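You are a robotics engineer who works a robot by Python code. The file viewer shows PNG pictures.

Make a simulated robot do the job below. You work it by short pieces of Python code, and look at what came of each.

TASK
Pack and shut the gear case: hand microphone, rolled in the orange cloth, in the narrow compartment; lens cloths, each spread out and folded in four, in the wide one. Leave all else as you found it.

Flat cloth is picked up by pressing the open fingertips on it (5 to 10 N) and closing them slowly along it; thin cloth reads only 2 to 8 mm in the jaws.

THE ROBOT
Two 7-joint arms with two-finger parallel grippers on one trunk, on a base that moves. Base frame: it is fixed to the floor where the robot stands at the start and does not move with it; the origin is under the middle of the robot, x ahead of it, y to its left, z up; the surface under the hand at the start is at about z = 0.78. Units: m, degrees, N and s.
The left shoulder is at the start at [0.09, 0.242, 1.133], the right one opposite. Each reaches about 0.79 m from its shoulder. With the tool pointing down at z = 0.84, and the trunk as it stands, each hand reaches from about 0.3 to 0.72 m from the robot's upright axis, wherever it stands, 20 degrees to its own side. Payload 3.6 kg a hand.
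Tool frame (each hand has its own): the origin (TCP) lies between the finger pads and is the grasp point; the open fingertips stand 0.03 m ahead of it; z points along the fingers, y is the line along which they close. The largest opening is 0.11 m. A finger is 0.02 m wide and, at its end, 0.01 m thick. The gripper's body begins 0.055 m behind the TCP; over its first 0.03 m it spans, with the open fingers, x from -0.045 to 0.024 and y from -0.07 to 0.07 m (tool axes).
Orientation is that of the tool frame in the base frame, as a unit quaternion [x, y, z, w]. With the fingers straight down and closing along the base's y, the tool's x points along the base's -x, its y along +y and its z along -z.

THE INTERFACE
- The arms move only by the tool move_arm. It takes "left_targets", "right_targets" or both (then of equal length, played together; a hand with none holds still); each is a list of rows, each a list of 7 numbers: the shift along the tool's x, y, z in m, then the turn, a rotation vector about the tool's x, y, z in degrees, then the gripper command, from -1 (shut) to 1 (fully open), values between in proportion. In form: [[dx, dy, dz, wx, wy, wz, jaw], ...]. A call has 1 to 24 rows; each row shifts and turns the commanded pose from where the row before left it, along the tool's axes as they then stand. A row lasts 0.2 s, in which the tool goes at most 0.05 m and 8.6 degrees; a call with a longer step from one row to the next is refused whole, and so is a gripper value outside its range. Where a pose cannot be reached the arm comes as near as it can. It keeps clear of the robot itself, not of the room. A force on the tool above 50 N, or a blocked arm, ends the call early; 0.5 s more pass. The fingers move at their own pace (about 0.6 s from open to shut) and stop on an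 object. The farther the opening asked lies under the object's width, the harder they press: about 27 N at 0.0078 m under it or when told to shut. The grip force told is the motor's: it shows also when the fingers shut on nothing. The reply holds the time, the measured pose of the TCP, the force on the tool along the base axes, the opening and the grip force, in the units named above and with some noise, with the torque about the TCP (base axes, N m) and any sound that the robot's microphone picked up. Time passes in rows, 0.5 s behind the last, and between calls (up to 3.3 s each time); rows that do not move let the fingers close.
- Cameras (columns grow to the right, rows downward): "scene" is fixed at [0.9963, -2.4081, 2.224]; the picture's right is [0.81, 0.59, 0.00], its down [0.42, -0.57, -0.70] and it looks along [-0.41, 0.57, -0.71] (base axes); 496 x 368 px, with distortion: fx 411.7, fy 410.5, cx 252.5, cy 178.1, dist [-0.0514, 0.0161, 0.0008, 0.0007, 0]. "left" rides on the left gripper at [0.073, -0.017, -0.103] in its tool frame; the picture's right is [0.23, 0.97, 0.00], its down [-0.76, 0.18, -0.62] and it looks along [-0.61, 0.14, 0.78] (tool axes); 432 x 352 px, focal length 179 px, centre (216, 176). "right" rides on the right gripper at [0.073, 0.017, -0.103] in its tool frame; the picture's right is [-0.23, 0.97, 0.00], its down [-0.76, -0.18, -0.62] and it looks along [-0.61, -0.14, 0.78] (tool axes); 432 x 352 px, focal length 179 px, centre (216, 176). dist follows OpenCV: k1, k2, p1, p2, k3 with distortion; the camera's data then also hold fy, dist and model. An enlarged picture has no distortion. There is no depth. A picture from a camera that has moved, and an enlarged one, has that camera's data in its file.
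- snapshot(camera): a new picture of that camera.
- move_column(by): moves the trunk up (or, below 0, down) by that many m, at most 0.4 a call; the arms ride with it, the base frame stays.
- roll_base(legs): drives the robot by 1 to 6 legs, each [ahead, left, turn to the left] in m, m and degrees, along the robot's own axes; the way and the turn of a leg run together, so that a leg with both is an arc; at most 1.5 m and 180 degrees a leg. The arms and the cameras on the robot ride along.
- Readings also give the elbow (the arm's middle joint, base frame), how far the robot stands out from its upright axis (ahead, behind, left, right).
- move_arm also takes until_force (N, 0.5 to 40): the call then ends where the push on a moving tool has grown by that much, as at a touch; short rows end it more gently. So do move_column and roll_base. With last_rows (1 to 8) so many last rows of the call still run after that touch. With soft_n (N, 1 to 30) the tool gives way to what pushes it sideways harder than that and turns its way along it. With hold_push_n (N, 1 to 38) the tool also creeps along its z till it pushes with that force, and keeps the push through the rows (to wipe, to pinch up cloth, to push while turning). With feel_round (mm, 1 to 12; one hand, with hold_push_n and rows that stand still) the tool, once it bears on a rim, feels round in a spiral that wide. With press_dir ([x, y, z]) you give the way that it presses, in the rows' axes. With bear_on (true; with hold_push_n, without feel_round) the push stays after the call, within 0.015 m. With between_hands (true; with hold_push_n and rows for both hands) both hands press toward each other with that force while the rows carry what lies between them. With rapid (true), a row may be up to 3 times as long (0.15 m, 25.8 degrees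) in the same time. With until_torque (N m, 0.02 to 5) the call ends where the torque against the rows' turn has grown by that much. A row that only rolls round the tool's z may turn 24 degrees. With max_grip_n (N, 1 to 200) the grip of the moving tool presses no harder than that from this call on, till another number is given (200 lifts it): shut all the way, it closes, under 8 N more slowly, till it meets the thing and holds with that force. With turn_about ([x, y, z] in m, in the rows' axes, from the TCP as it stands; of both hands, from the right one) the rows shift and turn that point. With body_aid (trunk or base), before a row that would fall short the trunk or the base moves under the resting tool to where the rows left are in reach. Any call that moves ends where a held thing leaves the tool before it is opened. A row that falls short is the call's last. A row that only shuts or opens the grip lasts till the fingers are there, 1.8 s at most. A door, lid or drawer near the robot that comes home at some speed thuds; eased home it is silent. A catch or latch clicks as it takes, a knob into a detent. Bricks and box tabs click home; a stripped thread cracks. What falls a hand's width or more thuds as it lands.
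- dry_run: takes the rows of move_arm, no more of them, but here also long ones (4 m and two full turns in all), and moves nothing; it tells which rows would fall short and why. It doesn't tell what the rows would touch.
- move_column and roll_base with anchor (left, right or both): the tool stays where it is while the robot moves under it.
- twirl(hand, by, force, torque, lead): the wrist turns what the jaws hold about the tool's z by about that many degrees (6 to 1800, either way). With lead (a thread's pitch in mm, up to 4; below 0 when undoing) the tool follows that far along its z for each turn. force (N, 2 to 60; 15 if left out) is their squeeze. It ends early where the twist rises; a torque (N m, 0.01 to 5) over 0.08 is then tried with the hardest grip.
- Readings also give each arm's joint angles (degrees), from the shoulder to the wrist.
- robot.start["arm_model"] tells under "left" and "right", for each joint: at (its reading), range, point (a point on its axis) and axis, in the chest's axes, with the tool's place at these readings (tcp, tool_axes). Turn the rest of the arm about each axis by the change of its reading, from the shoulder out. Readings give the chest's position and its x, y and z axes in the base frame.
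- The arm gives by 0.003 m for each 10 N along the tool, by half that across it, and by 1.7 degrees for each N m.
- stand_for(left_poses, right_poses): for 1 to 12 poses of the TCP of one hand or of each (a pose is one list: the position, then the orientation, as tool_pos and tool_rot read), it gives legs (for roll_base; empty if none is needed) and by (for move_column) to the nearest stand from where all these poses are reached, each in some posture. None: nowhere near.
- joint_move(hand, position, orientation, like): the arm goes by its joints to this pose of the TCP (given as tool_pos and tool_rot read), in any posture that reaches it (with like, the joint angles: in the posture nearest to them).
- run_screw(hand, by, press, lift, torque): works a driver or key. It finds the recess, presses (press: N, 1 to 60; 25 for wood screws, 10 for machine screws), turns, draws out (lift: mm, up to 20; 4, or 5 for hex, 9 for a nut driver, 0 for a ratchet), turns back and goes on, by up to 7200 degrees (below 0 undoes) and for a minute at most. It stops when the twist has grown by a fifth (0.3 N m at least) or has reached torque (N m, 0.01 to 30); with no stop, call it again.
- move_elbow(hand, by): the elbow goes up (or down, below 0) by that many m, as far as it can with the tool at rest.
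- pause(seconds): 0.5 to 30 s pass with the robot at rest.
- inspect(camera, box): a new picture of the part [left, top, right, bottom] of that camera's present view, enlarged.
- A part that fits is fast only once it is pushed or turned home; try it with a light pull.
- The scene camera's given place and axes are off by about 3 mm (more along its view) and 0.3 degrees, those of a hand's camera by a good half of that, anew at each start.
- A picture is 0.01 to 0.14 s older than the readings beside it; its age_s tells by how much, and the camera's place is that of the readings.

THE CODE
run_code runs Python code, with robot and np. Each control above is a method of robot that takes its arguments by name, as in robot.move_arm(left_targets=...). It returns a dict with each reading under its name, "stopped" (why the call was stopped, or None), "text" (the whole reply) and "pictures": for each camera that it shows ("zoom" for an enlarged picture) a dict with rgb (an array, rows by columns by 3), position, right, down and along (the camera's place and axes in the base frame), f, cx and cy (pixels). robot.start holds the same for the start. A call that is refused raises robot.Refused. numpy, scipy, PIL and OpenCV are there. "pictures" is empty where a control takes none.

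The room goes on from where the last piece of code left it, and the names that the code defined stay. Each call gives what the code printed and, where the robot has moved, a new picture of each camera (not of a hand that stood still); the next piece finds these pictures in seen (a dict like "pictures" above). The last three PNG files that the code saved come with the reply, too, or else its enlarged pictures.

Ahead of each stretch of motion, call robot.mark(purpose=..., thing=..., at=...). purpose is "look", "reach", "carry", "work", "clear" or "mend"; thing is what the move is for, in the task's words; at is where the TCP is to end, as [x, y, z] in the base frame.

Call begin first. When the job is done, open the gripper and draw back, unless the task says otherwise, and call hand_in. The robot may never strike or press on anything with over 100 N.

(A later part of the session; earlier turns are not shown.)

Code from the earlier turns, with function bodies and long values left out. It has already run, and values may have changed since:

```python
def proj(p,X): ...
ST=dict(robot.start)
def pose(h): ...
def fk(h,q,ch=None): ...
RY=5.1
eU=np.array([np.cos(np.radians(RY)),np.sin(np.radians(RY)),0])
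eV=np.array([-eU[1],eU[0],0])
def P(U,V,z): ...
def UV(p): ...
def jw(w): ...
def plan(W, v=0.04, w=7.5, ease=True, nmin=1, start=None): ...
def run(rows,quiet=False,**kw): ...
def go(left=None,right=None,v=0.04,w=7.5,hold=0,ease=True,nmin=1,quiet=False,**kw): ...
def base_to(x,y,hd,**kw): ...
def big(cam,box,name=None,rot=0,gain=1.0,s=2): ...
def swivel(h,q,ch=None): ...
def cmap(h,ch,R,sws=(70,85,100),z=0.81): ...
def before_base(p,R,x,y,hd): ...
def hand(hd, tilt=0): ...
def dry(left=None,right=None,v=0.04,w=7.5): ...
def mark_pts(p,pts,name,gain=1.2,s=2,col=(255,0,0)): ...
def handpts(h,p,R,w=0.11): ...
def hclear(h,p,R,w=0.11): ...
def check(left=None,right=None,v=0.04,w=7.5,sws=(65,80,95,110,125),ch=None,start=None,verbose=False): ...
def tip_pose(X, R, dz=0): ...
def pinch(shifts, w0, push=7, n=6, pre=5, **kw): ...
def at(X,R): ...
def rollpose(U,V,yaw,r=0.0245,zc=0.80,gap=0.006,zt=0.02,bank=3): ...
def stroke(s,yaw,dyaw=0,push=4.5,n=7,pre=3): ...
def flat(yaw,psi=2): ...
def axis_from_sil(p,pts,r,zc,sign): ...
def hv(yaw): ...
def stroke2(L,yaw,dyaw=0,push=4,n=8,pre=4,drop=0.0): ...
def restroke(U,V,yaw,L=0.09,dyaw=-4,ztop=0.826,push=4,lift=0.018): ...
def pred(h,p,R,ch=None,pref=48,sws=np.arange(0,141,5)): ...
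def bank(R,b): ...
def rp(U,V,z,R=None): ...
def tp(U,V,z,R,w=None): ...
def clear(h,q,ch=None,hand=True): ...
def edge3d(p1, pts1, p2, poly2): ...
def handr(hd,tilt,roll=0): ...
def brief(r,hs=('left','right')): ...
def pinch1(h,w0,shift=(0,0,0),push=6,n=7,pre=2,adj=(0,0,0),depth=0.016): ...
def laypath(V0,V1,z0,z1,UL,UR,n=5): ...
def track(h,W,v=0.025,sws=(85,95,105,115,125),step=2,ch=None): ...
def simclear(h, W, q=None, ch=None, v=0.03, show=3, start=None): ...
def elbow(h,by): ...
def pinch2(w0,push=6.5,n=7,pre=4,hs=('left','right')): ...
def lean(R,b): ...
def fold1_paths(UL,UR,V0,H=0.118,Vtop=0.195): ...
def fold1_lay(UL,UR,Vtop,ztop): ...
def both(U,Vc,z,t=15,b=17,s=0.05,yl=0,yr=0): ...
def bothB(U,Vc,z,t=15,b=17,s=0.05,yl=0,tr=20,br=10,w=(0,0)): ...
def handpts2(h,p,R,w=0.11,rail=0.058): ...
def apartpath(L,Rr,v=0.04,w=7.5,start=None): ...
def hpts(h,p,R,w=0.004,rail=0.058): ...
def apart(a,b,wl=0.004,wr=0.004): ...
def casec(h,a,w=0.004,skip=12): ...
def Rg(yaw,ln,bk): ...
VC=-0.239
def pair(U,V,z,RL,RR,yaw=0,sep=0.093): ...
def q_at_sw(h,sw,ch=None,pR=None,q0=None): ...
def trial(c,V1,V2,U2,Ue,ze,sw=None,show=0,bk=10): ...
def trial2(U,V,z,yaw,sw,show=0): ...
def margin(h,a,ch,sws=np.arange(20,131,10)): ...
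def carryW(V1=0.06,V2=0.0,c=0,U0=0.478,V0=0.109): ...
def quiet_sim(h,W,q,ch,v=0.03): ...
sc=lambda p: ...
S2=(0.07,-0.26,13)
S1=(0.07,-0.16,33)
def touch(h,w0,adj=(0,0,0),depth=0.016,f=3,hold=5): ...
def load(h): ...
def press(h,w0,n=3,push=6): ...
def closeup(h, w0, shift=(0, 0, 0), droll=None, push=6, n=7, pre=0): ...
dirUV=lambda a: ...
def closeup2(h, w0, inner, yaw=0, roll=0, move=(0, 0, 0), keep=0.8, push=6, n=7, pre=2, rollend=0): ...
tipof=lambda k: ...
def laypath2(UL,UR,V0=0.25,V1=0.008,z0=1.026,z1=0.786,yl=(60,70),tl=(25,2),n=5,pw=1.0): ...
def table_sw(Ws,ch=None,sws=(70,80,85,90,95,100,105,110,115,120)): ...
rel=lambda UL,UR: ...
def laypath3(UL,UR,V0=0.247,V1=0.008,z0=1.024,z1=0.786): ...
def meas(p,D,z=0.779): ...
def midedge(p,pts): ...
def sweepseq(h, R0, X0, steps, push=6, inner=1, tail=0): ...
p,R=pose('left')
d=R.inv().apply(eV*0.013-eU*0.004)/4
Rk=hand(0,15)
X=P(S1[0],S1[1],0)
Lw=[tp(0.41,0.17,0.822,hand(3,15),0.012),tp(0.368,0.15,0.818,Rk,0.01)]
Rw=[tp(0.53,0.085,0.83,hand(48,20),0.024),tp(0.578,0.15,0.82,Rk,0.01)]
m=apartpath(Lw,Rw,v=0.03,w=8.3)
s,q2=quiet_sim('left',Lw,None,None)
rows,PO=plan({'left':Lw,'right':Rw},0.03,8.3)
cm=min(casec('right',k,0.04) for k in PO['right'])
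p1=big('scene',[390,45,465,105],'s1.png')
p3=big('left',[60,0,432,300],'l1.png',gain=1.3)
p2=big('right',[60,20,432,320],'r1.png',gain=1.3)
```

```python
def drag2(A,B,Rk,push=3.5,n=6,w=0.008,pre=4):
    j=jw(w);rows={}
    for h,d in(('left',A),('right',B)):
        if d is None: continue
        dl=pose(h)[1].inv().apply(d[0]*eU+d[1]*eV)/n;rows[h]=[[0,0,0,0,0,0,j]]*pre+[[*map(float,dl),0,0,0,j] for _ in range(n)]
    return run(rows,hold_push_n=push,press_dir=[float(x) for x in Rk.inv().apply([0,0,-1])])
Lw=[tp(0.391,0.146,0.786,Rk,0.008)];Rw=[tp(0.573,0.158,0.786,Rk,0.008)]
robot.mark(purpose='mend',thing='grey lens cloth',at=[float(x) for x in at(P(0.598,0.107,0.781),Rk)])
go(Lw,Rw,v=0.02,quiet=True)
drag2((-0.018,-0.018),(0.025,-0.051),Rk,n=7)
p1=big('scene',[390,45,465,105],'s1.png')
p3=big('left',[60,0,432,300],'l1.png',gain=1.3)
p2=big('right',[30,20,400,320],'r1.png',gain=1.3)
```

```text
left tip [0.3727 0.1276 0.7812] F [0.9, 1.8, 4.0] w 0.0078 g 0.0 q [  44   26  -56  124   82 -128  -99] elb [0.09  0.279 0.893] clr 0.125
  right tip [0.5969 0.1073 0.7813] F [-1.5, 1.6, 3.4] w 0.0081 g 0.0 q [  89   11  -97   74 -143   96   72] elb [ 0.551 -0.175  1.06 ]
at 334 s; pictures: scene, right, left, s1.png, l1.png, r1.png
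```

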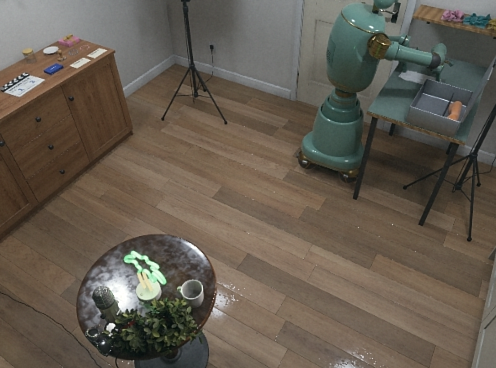

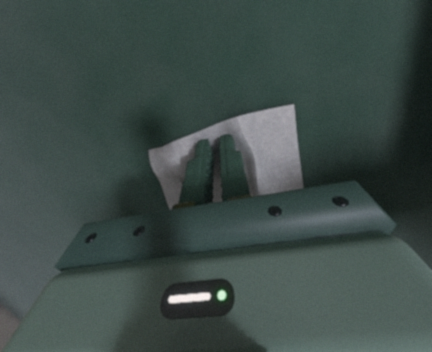

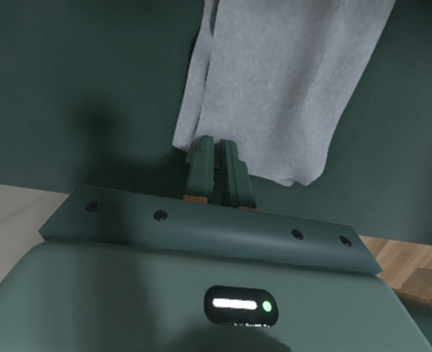

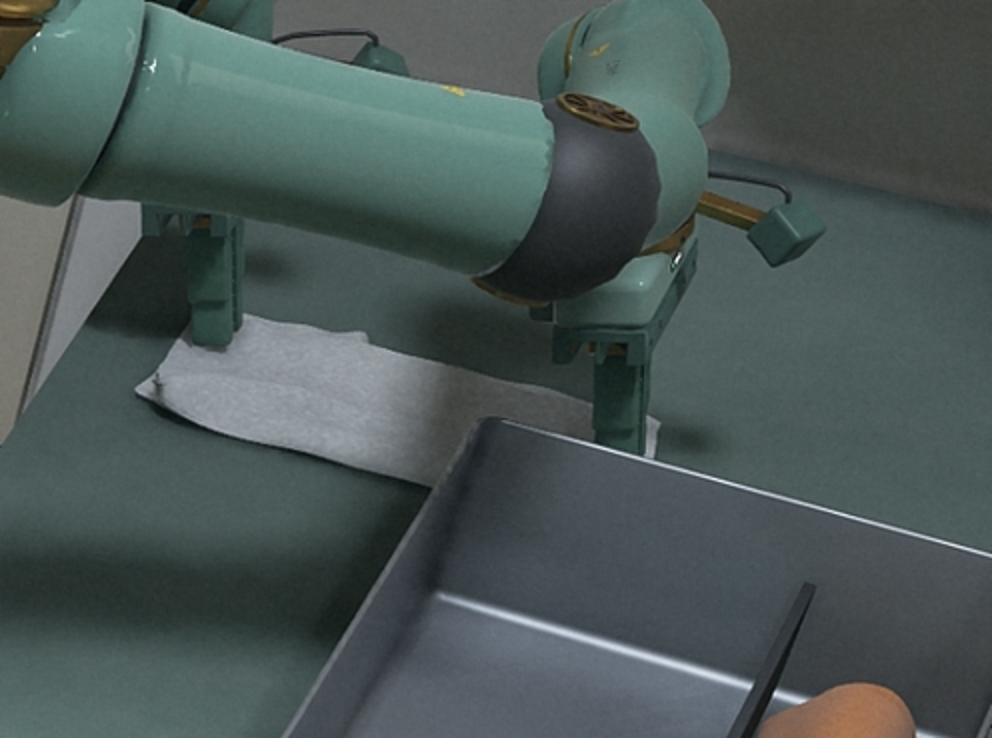

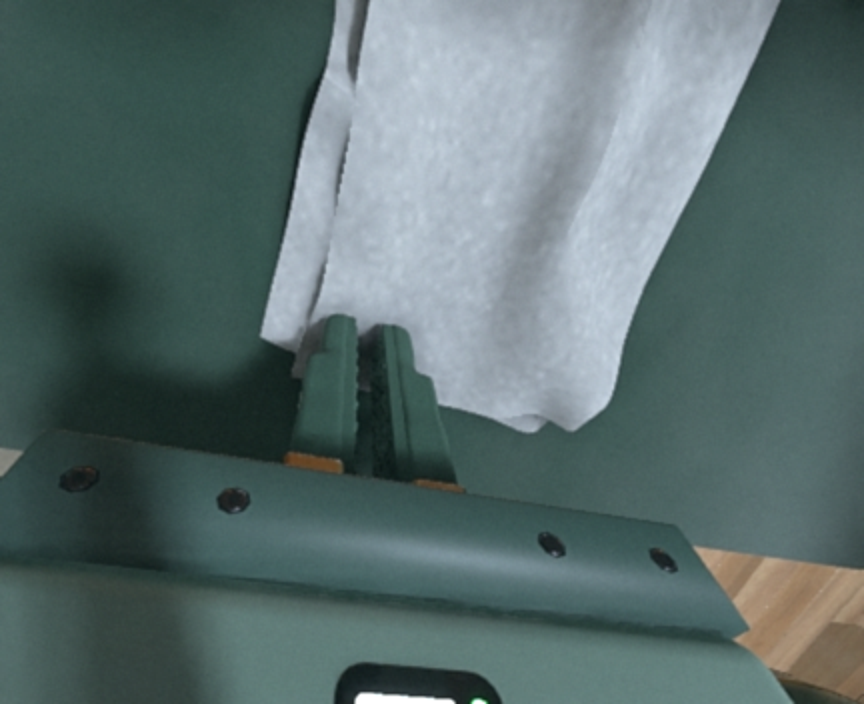

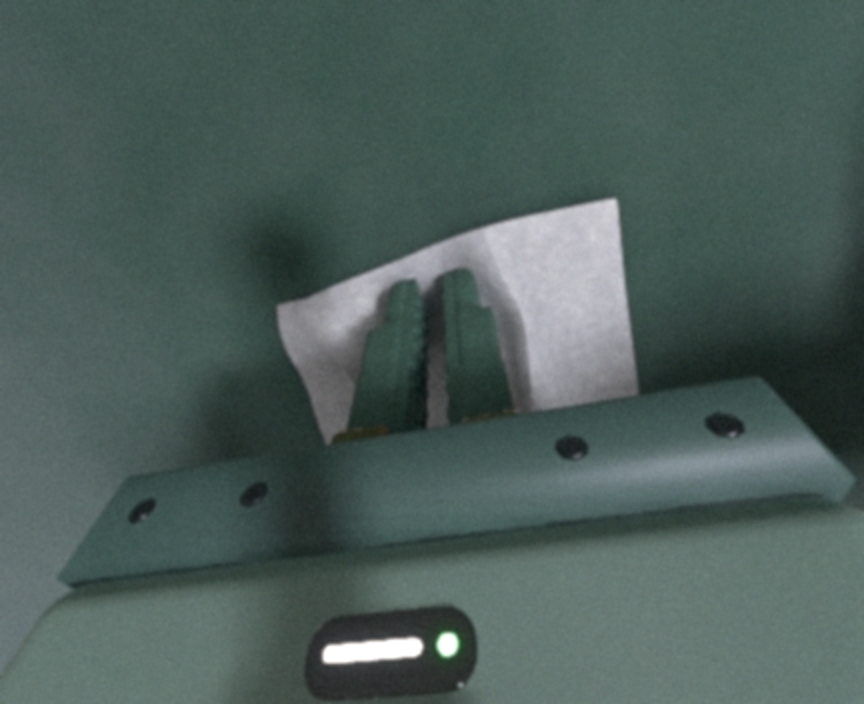

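```python
meas(p3,dict(lowL=(261,337,.778),low1=(300,170,.779),low2=(325,75,.785),low3=(336,0,.778),top1=(345,170,.781),top3=(368,0,.781),topL=(293,376,.78),sp=(778,0,.786),spL=(575,432,.783)))
meas(p2,dict(cR=(277,305,.779),e1=(300,385,.779),e2=(325,442,.779),spR=(616,199,.784),sp2=(638,392,.786)))
pa=big('left',[150,0,260,60],'a.png',gain=1.3)
pb=big('right',[110,120,230,230],'b.png',gain=1.3)
pc=big('scene',[412,66,442,84],'c.png',gain=1.5)
```

```text
lowL [0.365 0.164 0.778];  low1 [0.421 0.159 0.779];  low2 [0.445 0.156 0.785];  low3 [0.464 0.156 0.778];  top1 [0.424 0.145 0.781];  top3 [0.465 0.147 0.781];  topL [0.353 0.151 0.78 ];  sp [0.491 0.037 0.786];  spL [0.353 0.034 0.783];
  cR [0.606 0.167 0.779];  e1 [0.572 0.17  0.779];  e2 [0.544 0.169 0.779];  spR [0.617 0.044 0.784];  sp2 [0.547 0.041 0.786];
at 334 s; pictures: a.png, b.png, c.png
```

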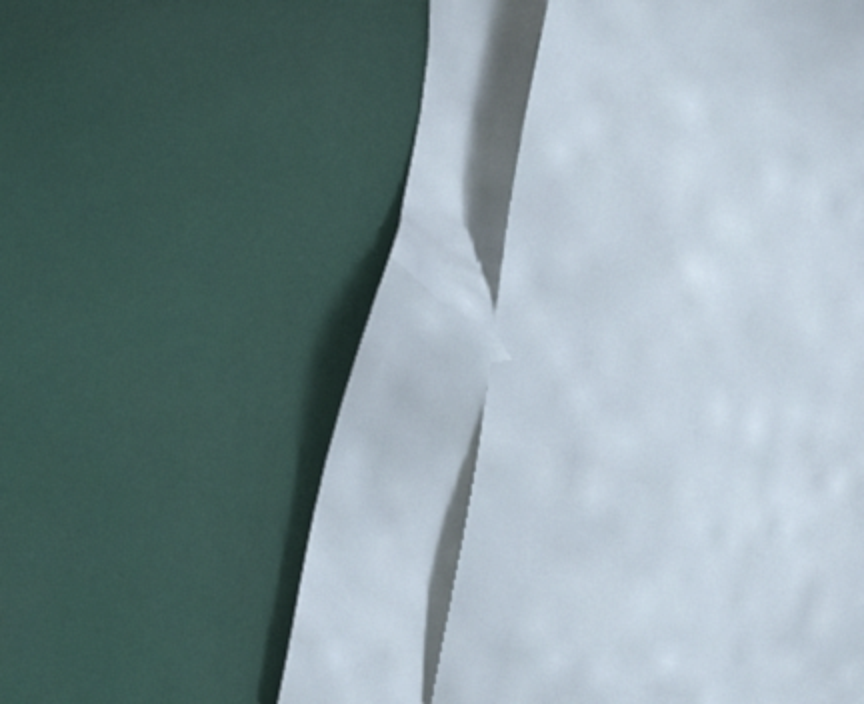

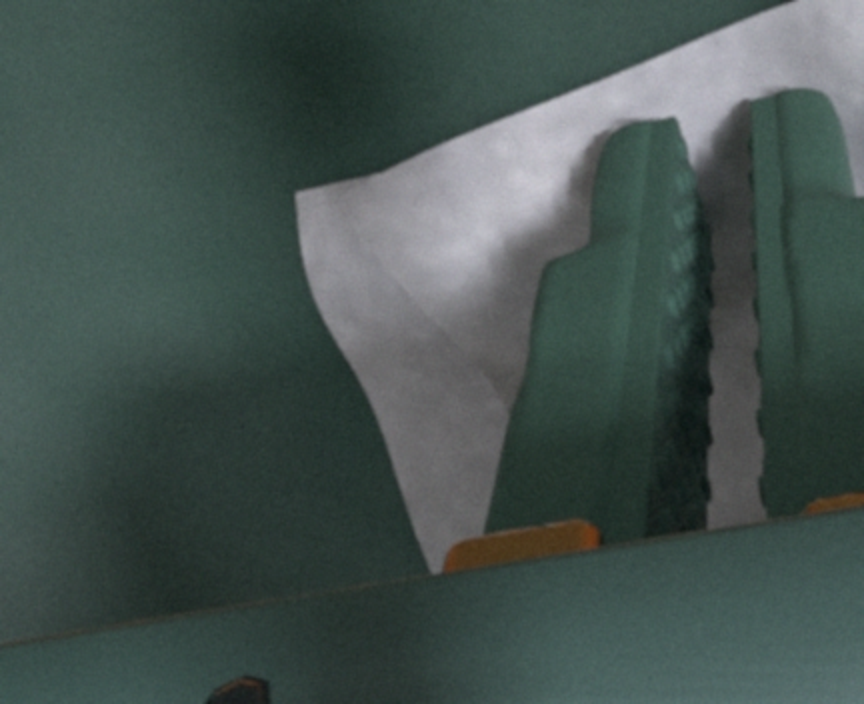

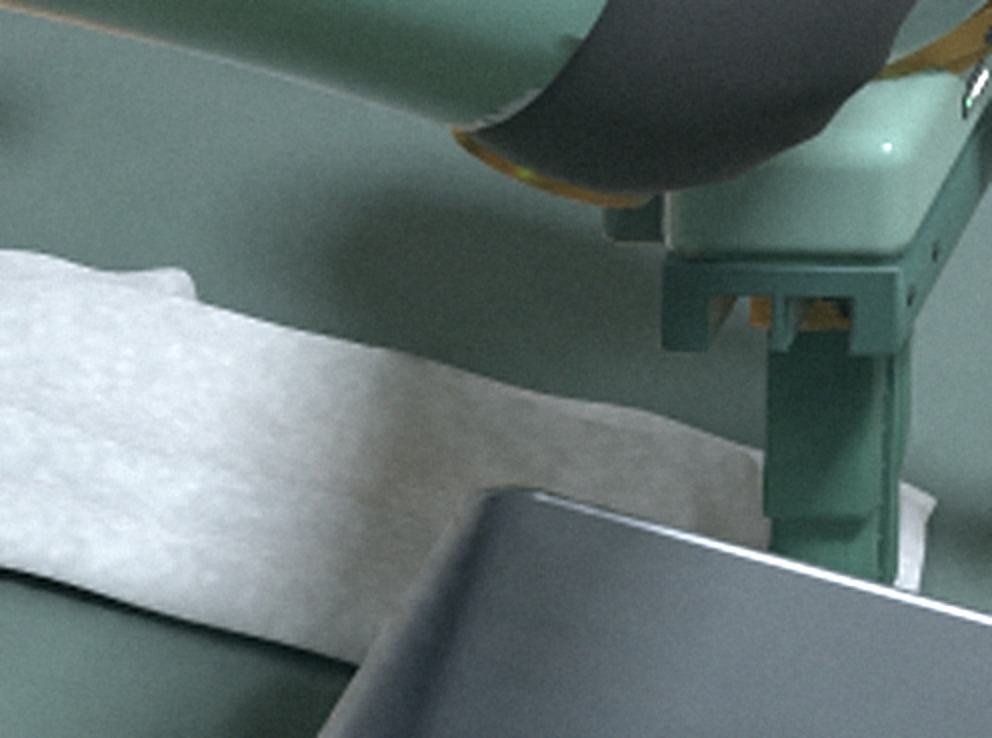

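```python
RM=Rg(94,-16,0)
Lw=[tp(0.374,0.13,0.80,hand(4,14),0.014),tp(0.425,0.15,0.815,Rg(48,-8,8),0.03),tp(0.481,0.146,0.797,RM,0.04)]
Rw=[tp(0.595,0.105,0.80,hand(4,15),0.014),tp(0.545,0.065,0.825,Rg(46,16,8),0.036),tp(0.481,0.04,0.825,hand(90,30),0.05)]
m=apartpath(Lw,Rw,v=0.03,w=8.3);s,q2=quiet_sim('left',Lw,None,None);print(s)
rows,PO=plan({'left':Lw,'right':Rw},0.03,8.3);cm=min(casec('right',k,0.04) for k in PO['right']);print('case',cm)
if m>0.02 and cm>0.014 and float(s.split()[3])>=19 and dry(Lw,Rw,v=0.03):
    robot.mark(purpose='reach',thing='grey lens cloth (second fold)',at=[float(x) for x in Lw[-1][0]])
    go(Lw,Rw,v=0.03,w=8.3,hold=1)
p3=big('left',[130,90,290,190],'l1.png',gain=1.3)
p2=big('right',[30,0,400,300],'r1.png',gain=1.3)
def landing(h,pic,w,xs=0.009,z=0.778):
    p,R=pose(h)
    for s in(-1,1):
        X=p+R.apply([xs,s*(w/2+0.004),0.03]);Y=X.copy();Y[2]=z;print(' lands',np.round(UV(Y)[:2],4),'px',np.round(np.array(proj(pic,Y))*2),'+5mm V',np.round(np.array(proj(pic,Y+eV*0.005))*2))
landing('left',p3,0.04)
```

```text
apart [0.056 0.057 0.07  0.065 0.05  0.056 0.056 0.046 0.031 0.045 0.055 0.051 0.061 0.065]
left min clearance 56 mm max err 0.000 end swivel 61
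case 0.022383015559708747
  left tip [0.4812 0.1466 0.7958] F [-0.2, 0.3, 0.6] w 0.0398 g 0.1 q [  65   13  -56   80  107 -122  -24] elb [0.203 0.271 0.959] clr 0.059
  right tip [0.4821 0.0393 0.8231] F [-0.1, -0.2, 0.0] w 0.0501 g 0.0 q [  91   41 -102  123 -142   62   18] elb [ 0.588 -0.331  1.08 ] 
 lands [0.4566 0.1536] px [339. 236.] +5mm V [344. 210.]
 lands [0.5045 0.1569] px [628. 305.] +5mm V [641. 282.]
at 338 s; pictures: scene, right, left, l1.png, r1.png
```

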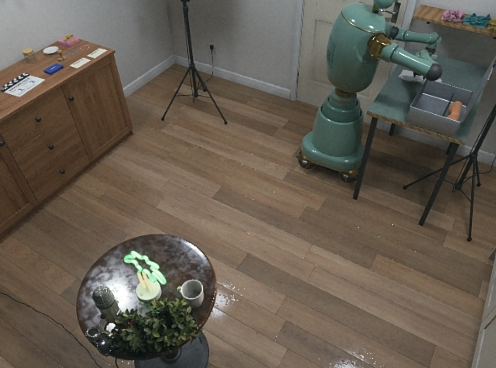

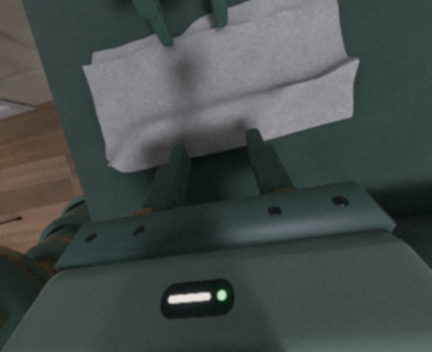

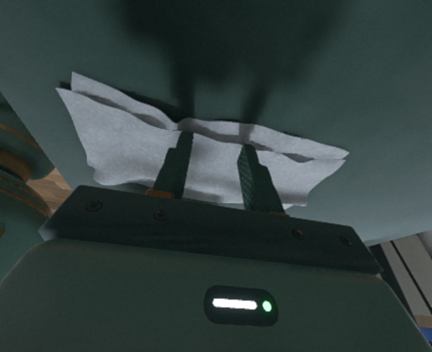

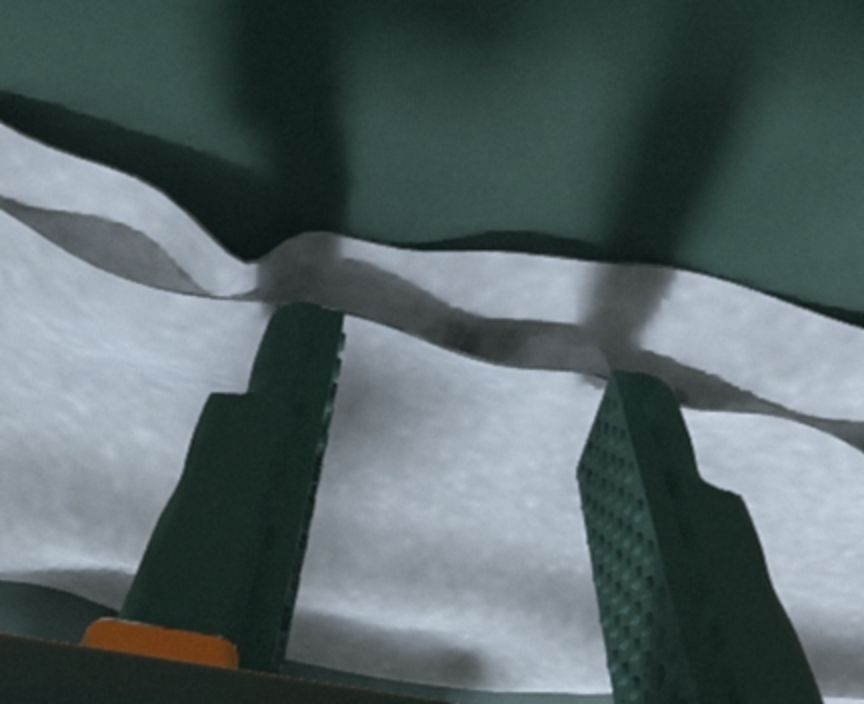

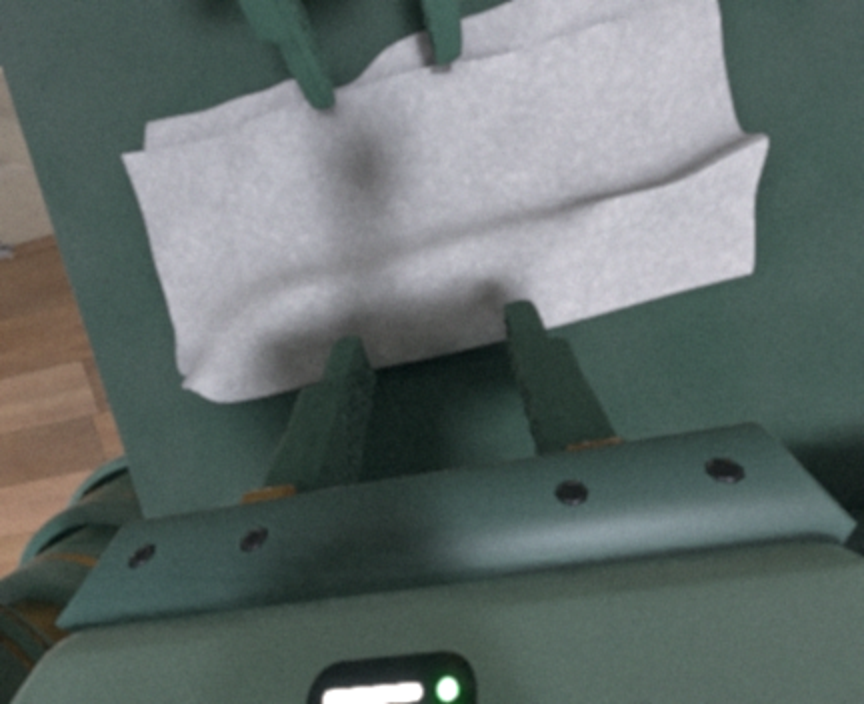

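```python
RM=Rg(97,-16,0)
go([tp(0.481,0.1432,0.789,RM,0.04)],v=0.01,quiet=True)
touch('left',0.04,depth=0.014)
p,R=pose('left');X0=p+R.apply([0,0,0.03])
def pinchc(h,w0,push=7,n=6,pre=2,wend=0.009):
    p,R=pose(h)
    rows=[[0,0,0,0,0,0,jw(w0)]]*pre+[[0,0,0,0,0,0,jw(w0+(wend-w0)*(k+1)/n)] for k in range(n)]+[[0,0,0,0,0,0,-1]]*3
    return run({h:rows},hold_push_n=push,press_dir=[float(x) for x in R.inv().apply([0,0,-1])])
r=pinchc('left',0.04)
p3=big('left',[100,70,330,230],'l1.png',gain=1.3)
p2=big('right',[30,0,400,300],'r1.png',gain=1.3)
```

```text
STOPPED: stopped in row 3 (left hand): the force on the tool changed by as much as was asked; the commanded pose now li
  left tip [0.4802 0.1434 0.7803] F [0.0, -0.2, 1.4] w 0.0398 g 0.0 q [  62   12  -55   79  104 -121  -22] elb [0.2   0.264 0.949] clr 0.073
  left tip [0.4813 0.1433 0.7796] F [2.1, -0.8, 7.4] w 0.0028 g 8.8 q [  62   12  -55   79  104 -120  -23] elb [0.2   0.264 0.948] clr 0.073
at 348 s; pictures: scene, left, l1.png, r1.png
```

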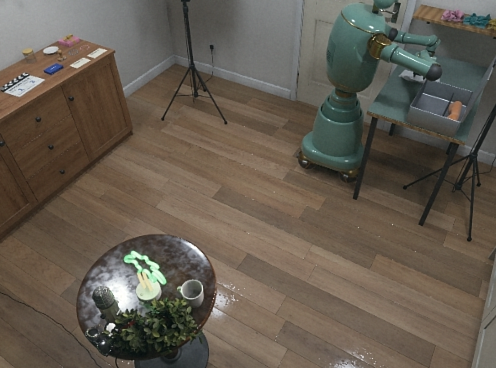

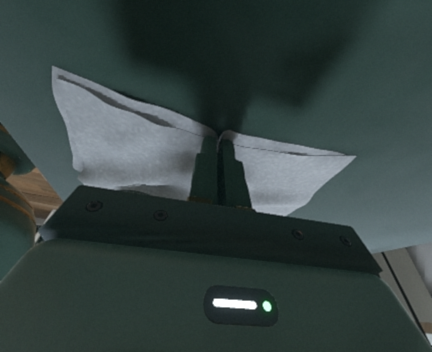

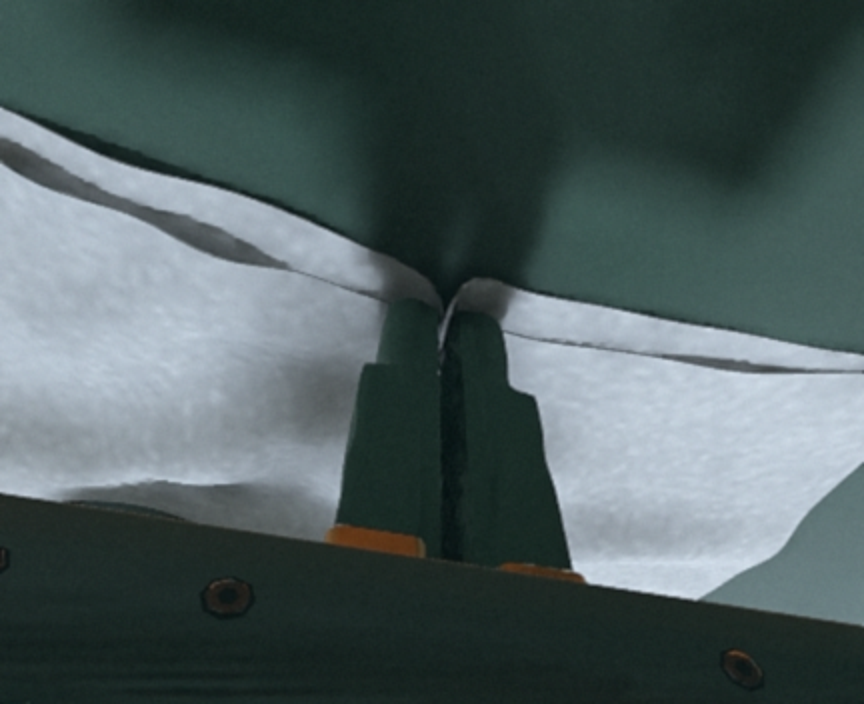

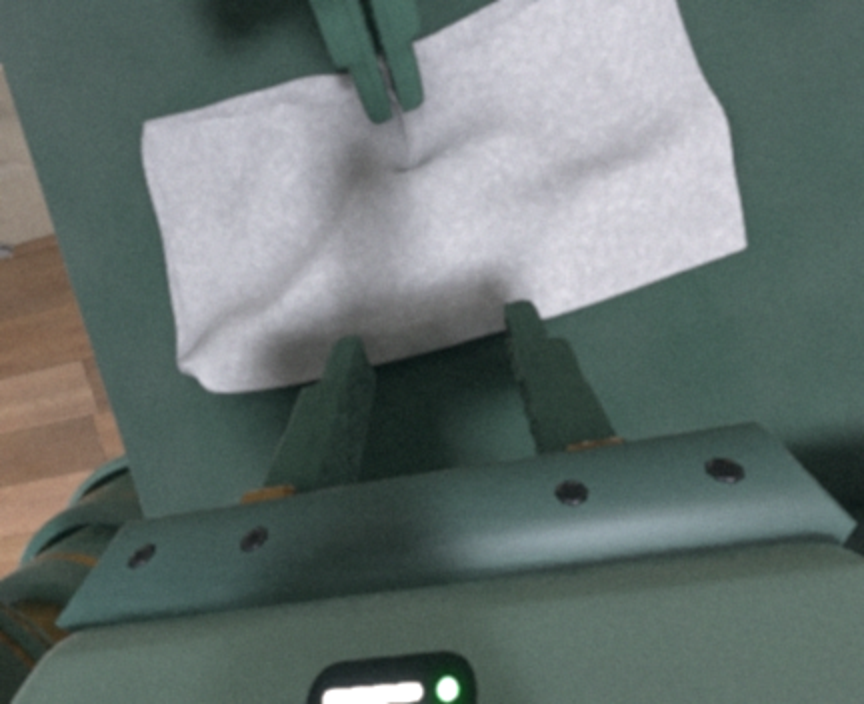

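```python
D=meas(p2,dict(spM=(440,350,.787),spL=(180,372,.782),spR=(746,246,.784),cL=(143,123,.78)))
Vs=D['spM'][1]
Rw=[tp(0.482,Vs+0.010,0.803,hand(90,30),0.042),tp(0.482,Vs+0.016,0.791,hand(90,30),0.040)]
pl=pose('left');print('apart',apart(pl,tp(0.482,Vs+0.016,0.784,hand(90,30)),0.004,0.04),'case',casec('right',tp(0.482,Vs+0.016,0.784,hand(90,30)),0.04))
if dry(None,Rw,v=0.015):
    robot.mark(purpose='reach',thing='grey lens cloth (second fold)',at=[float(x) for x in Rw[-1][0]])
    go(None,Rw,v=0.015,quiet=True);touch('right',0.04,depth=0.014);r=pinchc('right',0.04,push=6.5)
p2=big('right',[30,0,400,300],'r1.png',gain=1.3)
p1=big('scene',[390,45,465,105],'s1.png')
```

```text
spM [0.48  0.036 0.787];  spL [0.35  0.051 0.782];  spR [0.612 0.052 0.784];  cL [0.366 0.165 0.78 ];
apart 0.04571400077149428 case 0.025000000000000133
STOPPED: stopped in row 3 (right hand): the force on the tool changed by as much as was asked; the commanded pose now l
  right tip [0.4825 0.0525 0.7845] F [0.2, 0.1, 2.0] w 0.04 g 0.1 q [  86   38 -103  118 -145   59   19] elb [ 0.583 -0.317  1.053] 
  right tip [0.4813 0.0523 0.7841] F [-0.2, -0.3, 6.1] w 0.0067 g 20.6 q [  86   38 -102  118 -145   59   19] elb [ 0.583 -0.317  1.052]
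at 354 s; pictures: scene, right, r1.png, s1.png
```

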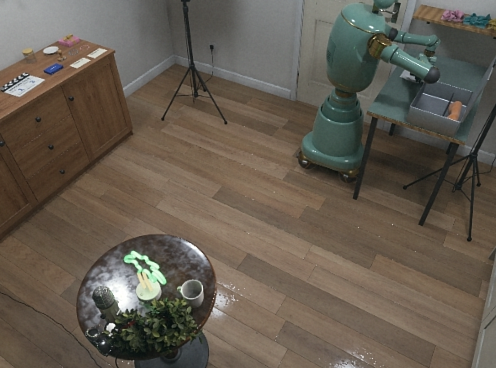

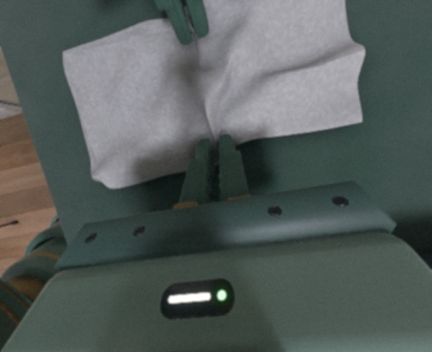

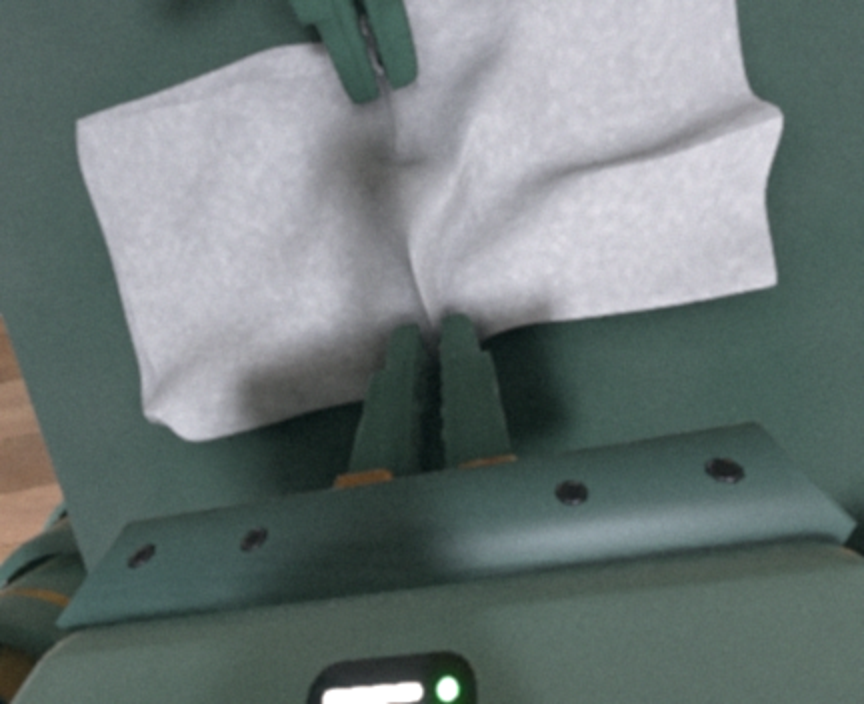

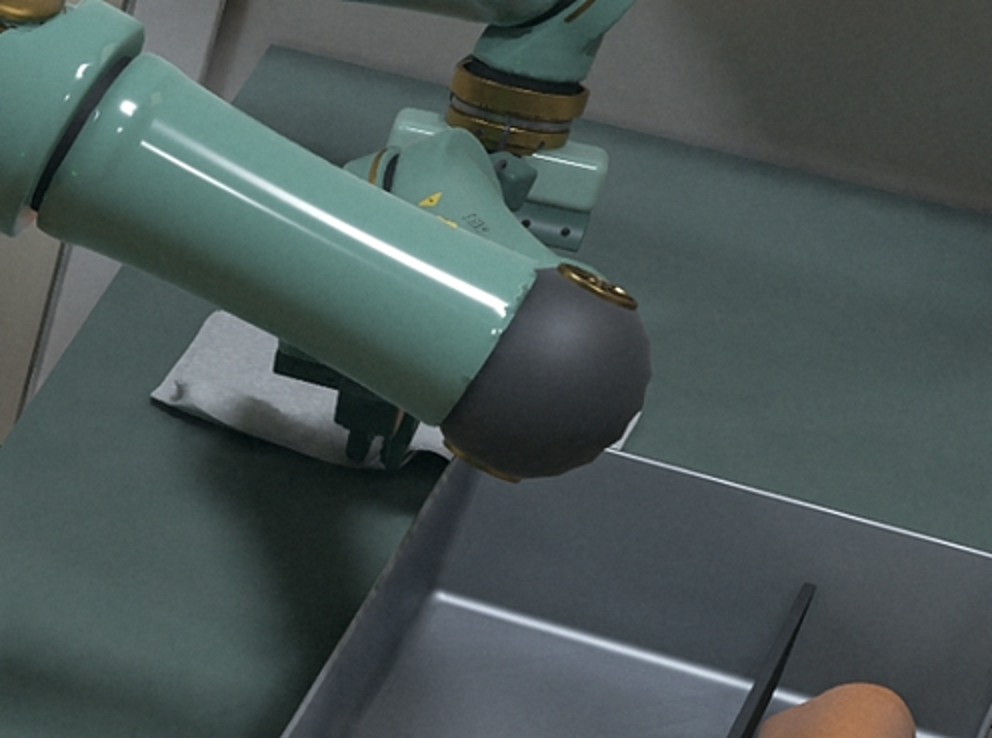

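```python
import inspect as _i
a,b=pair(0.481,0.098,0.815,Rg(90,-14,0),Rg(88,27,0),0,0.091)
print(dry([a],[b]), apart(a,b))
print(quiet_sim('left',[a],None,None)[0])
```

```text
True 0.030132587491458907
left min clearance 50 mm max err 0.000 end swivel 64
at 354 s; pictures: scene
```

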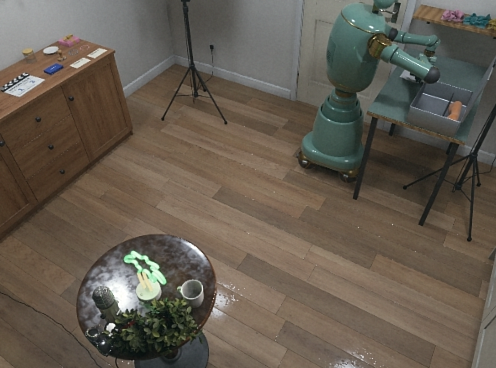

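```python
robot.mark(purpose="carry",thing="grey lens cloth",at=[float(x) for x in (a[0]+b[0])/2])
r=go([a],[b],v=0.015)
print(ST['left_gripper_width'],ST['right_gripper_width'])
p=big('left',[60,60,380,320],'l.png');p2=big('right',[60,60,380,320],'r.png');p3=big('scene',[390,45,465,105],'s.png')
```

```text
left tip [0.481  0.1437 0.8142] F [0.3, 0.0, -0.1] w 0.0025 g 7.1 q [  67   13  -57   83  109 -125  -22] elb [0.208 0.274 0.968] clr 0.049
  right tip [0.4815 0.053  0.8122] F [-0.1, 0.5, -0.4] w 0.002 g 7.9 q [  90   37 -101  119 -140   66   18] elb [ 0.587 -0.308  1.072] 
0.0025 0.002
at 355 s; pictures: scene, right, left, l.png, r.png, s.png
```

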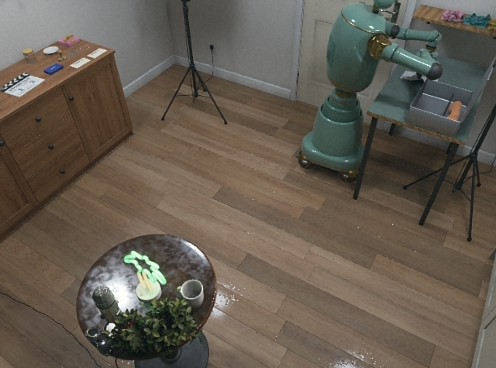

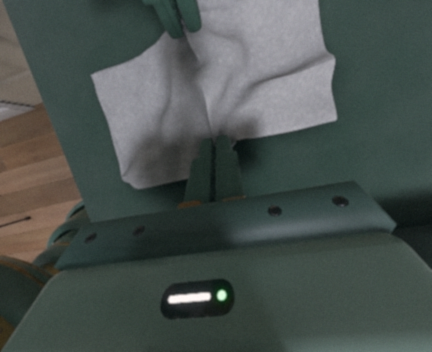

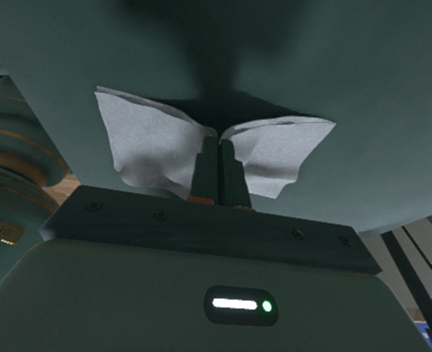

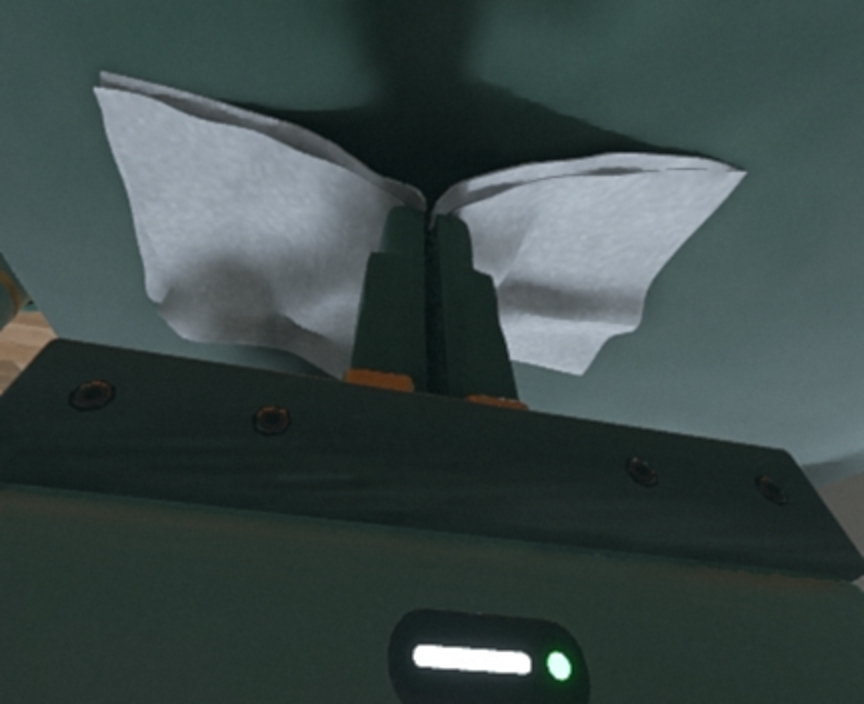

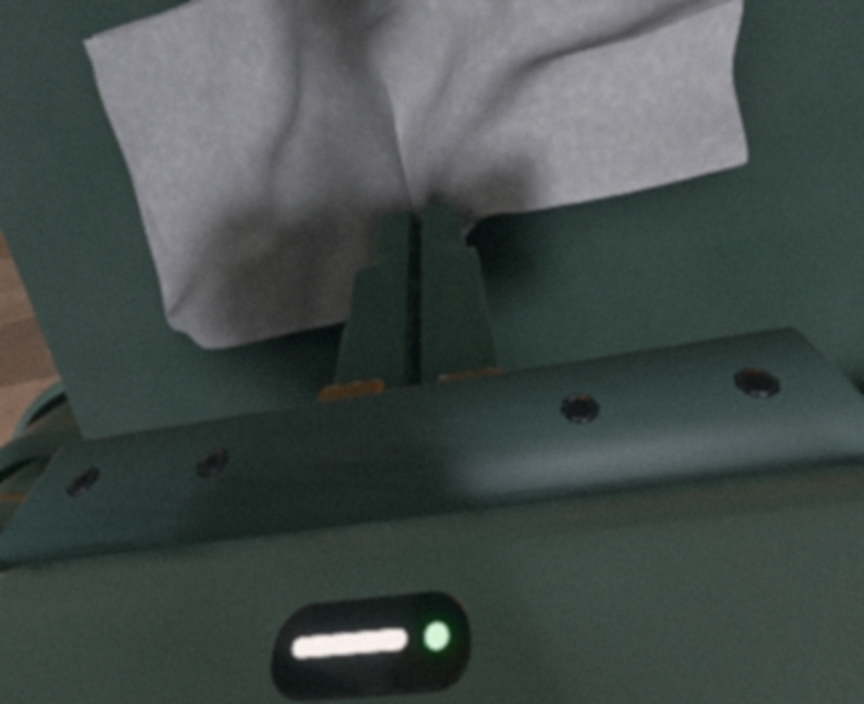

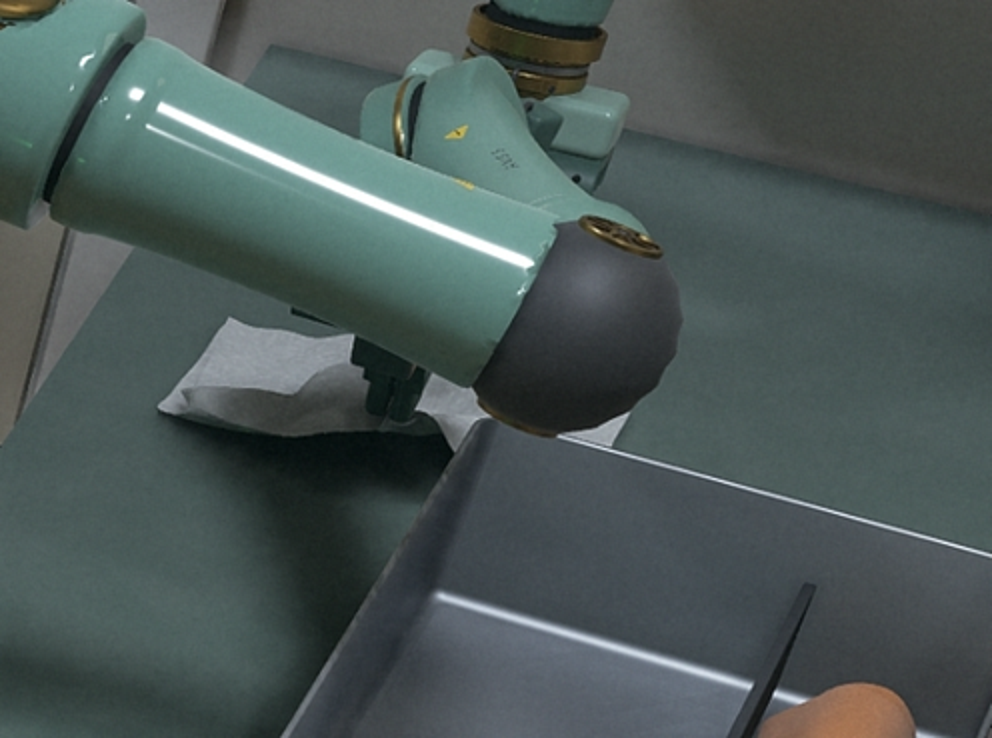

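```python
p=big('left',[175,105,275,185],'l.png',gain=1.8)
p2=big('right',[150,0,270,90],'r.png',gain=1.5)
```

```text
at 355 s; pictures: l.png, r.png
```

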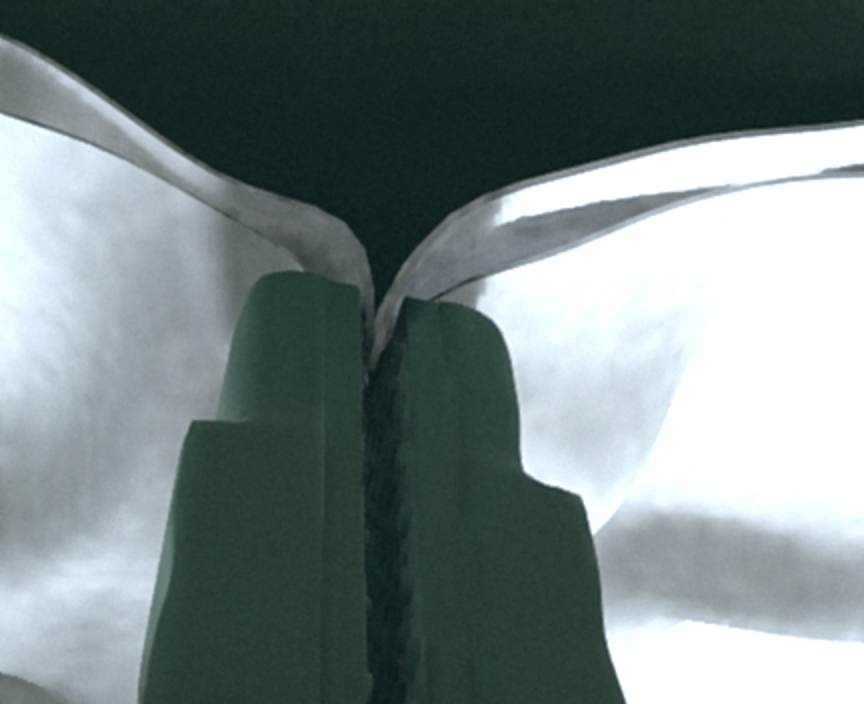

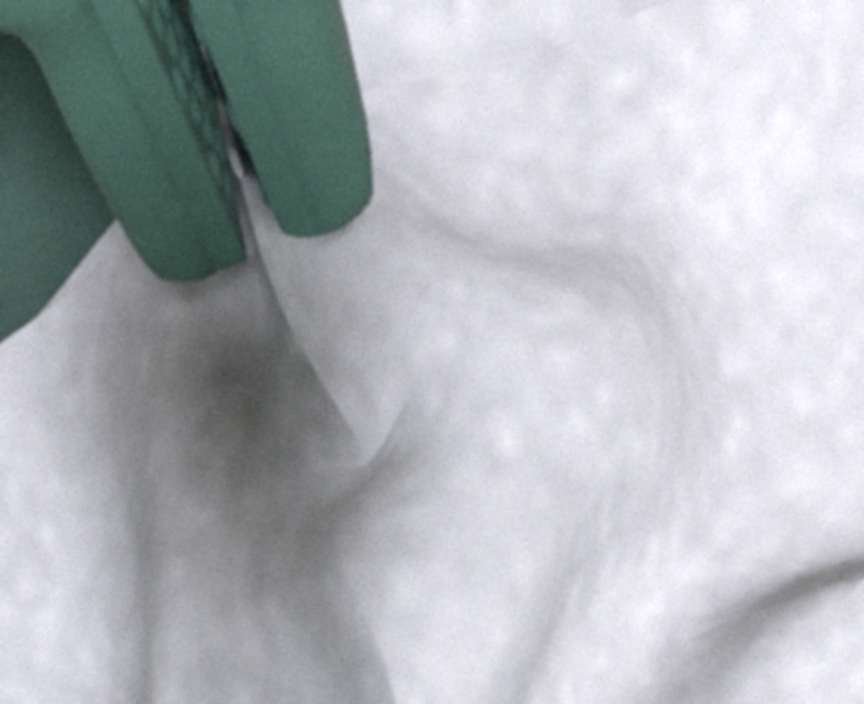

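```python
robot.mark(purpose="carry",thing="grey lens cloth",at=[float(x) for x in P(0.575,VC,1.045)])
X=P(S2[0],S2[1],0); r=base_to(X[0],X[1],S2[2]+RY,anchor='both')
print('swivel',swivel('left',ST['left_joint angles']))
W=[pair(0.48,0.09,0.85,Rg(85,-16,2),Rg(81,24,2),0,0.091), pair(0.48,0.048,0.895,Rg(80,-18,3),Rg(74,20,3),0,0.092), pair(0.488,-0.02,0.965,Rg(75,-18,6),Rg(66,16,6)),pair(0.515,-0.10,1.035,Rg(70,-14,10),Rg(60,18,10)),pair(0.575,VC,1.045,Rg(70,-11,10),Rg(60,19,10),0,0.094)]
Lw=[x[0] for x in W];Rw=[x[1] for x in W]
simclear('left',Lw);apartpath(Lw,Rw)
```

```text
left tip [0.4818 0.145  0.8147] F [0.0, -0.2, -0.5] w 0.0025 g 7.2 q [  52   52  -40   97  116 -119  -31] elb [0.2   0.254 0.989] clr 0.047
  right tip [0.4828 0.0534 0.8117] F [0.0, 0.3, -0.4] w 0.002 g 7.9 q [  89  -10  -98   71 -121   63   -8] elb [ 0.482 -0.331  1.06 ] 
[0.094, -0.2606, 18.1] [0.56, 0.31, 0.56, 0.3]
swivel 53.78384835851286
   0 [0.48 0.15 0.86] err0.000 sw53 clr39 [  53   53  -39   99  119 -119  -32] [0.2  0.26 0.99]
   3 [0.48 0.1  0.93] err0.000 sw54 clr25 [  61   53  -40  108  128 -123  -27] [0.21 0.26 1.01]
   6 [0.48 0.04 0.99] err0.000 sw59 clr20 [  72   48  -45  113  134 -126  -16] [0.25 0.25 1.04]
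   9 [ 0.5  -0.02  1.05] err0.000 sw71 clr24 [  88   39  -53  112  138 -130   -6] [0.31 0.22 1.09]
   12 [ 0.53 -0.09  1.07] err0.000 sw85 clr79 [  94   25  -58  105  135 -130    0] [0.36 0.17 1.11]
   15 [ 0.56 -0.17  1.07] err0.000 sw93 clr158 [  98    9  -61   91  129 -130    1] [0.4  0.09 1.12]
   16 [ 0.57 -0.19  1.07] err0.000 sw94 clr174 [  98    7  -62   88  128 -130    1] [0.41 0.07 1.13]
left min clearance 11 mm max err 0.000 end swivel 94
apart [0.029 0.024 0.023 0.025 0.029 0.026 0.025 0.025 0.025 0.024 0.024 0.024 0.024]
at 359 s; pictures: scene
```

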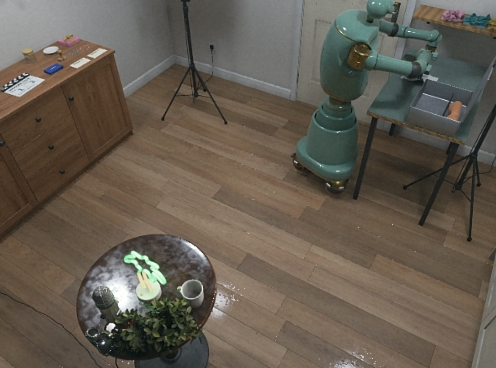

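```python
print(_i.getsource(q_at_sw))
q0=np.array(ST['left_joint angles'])
for sw in (46,42,38):
    try:
        q=q_at_sw('left',sw)
    except Exception as e:
        print(e);break
    print(sw,np.round(q),np.round(UV(fk('left',q,None)[2][3]),3),quiet_sim('left',Lw,q,None)[0])
print(np.round(UV(fk('left',q0,None)[2][3]),3))
```

```text
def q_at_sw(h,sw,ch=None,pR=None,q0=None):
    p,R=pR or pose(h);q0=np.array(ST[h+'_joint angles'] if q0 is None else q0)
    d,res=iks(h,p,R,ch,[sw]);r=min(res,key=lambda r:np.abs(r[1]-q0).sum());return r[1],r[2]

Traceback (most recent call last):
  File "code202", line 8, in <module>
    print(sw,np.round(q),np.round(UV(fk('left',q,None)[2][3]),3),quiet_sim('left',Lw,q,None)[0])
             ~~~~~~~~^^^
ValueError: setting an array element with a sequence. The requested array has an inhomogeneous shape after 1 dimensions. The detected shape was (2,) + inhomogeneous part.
at 359 s; pictures: none, as the robot has not moved
```

```python
for sw in (46,42,38):
    q=q_at_sw('left',sw)[0]
    print(sw,np.round(q),np.round(UV(fk('left',q,None)[2][3]),3),quiet_sim('left',Lw,q,None)[0])
print(np.round(UV(fk('left',q0,None)[2][3]),3))
```

```text
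46 [  47.   47.  -30.   97.  117. -128.  -27.] [0.202 0.239 0.965] left min clearance 20 mm max err 0.000 end swivel 89
42 [  46.   45.  -26.   97.  117. -133.  -25.] [0.204 0.231 0.954] left min clearance 26 mm max err 0.000 end swivel 88
38 [  44.   42.  -22.   97.  118. -138.  -23.] [0.206 0.222 0.943] left min clearance 28 mm max err 0.000 end swivel 88
[0.2   0.254 0.989]
at 359 s; pictures: none, as the robot has not moved
```

```python
elbow('left',-0.042)
s,_=quiet_sim('left',Lw,None,None);print(s)
if float(s.split()[3])>=20 and dry(Lw,Rw,v=0.03):
    r=go(Lw[:4],Rw[:4],v=0.025)
    print(ST['left_gripper_width'],ST['right_gripper_width'])
    p3=big('scene',[400,40,480,125],'s.png')
```

```text
left tip [0.4819 0.1447 0.815 ] F [0.3, -0.5, -0.1] w 0.0025 g 7.3 q [  45   44  -25   97  118 -134  -25] elb [0.204 0.229 0.951] clr 0.059
swivel 41
left min clearance 27 mm max err 0.000 end swivel 88
  left tip [ 0.5147 -0.0552  1.0329] F [0.1, -0.2, -0.4] w 0.0025 g 7.6 q [  88   32  -51  111  139 -137    1] elb [0.34  0.194 1.084] clr 0.051
  right tip [ 0.5148 -0.1464  1.0354] F [0.1, 0.3, -0.4] w 0.002 g 7.8 q [ 118   22  -87  111 -114   93   15] elb [ 0.514 -0.5    1.218] 
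0.0025 0.002
at 364 s; pictures: scene, right, left, s.png
```

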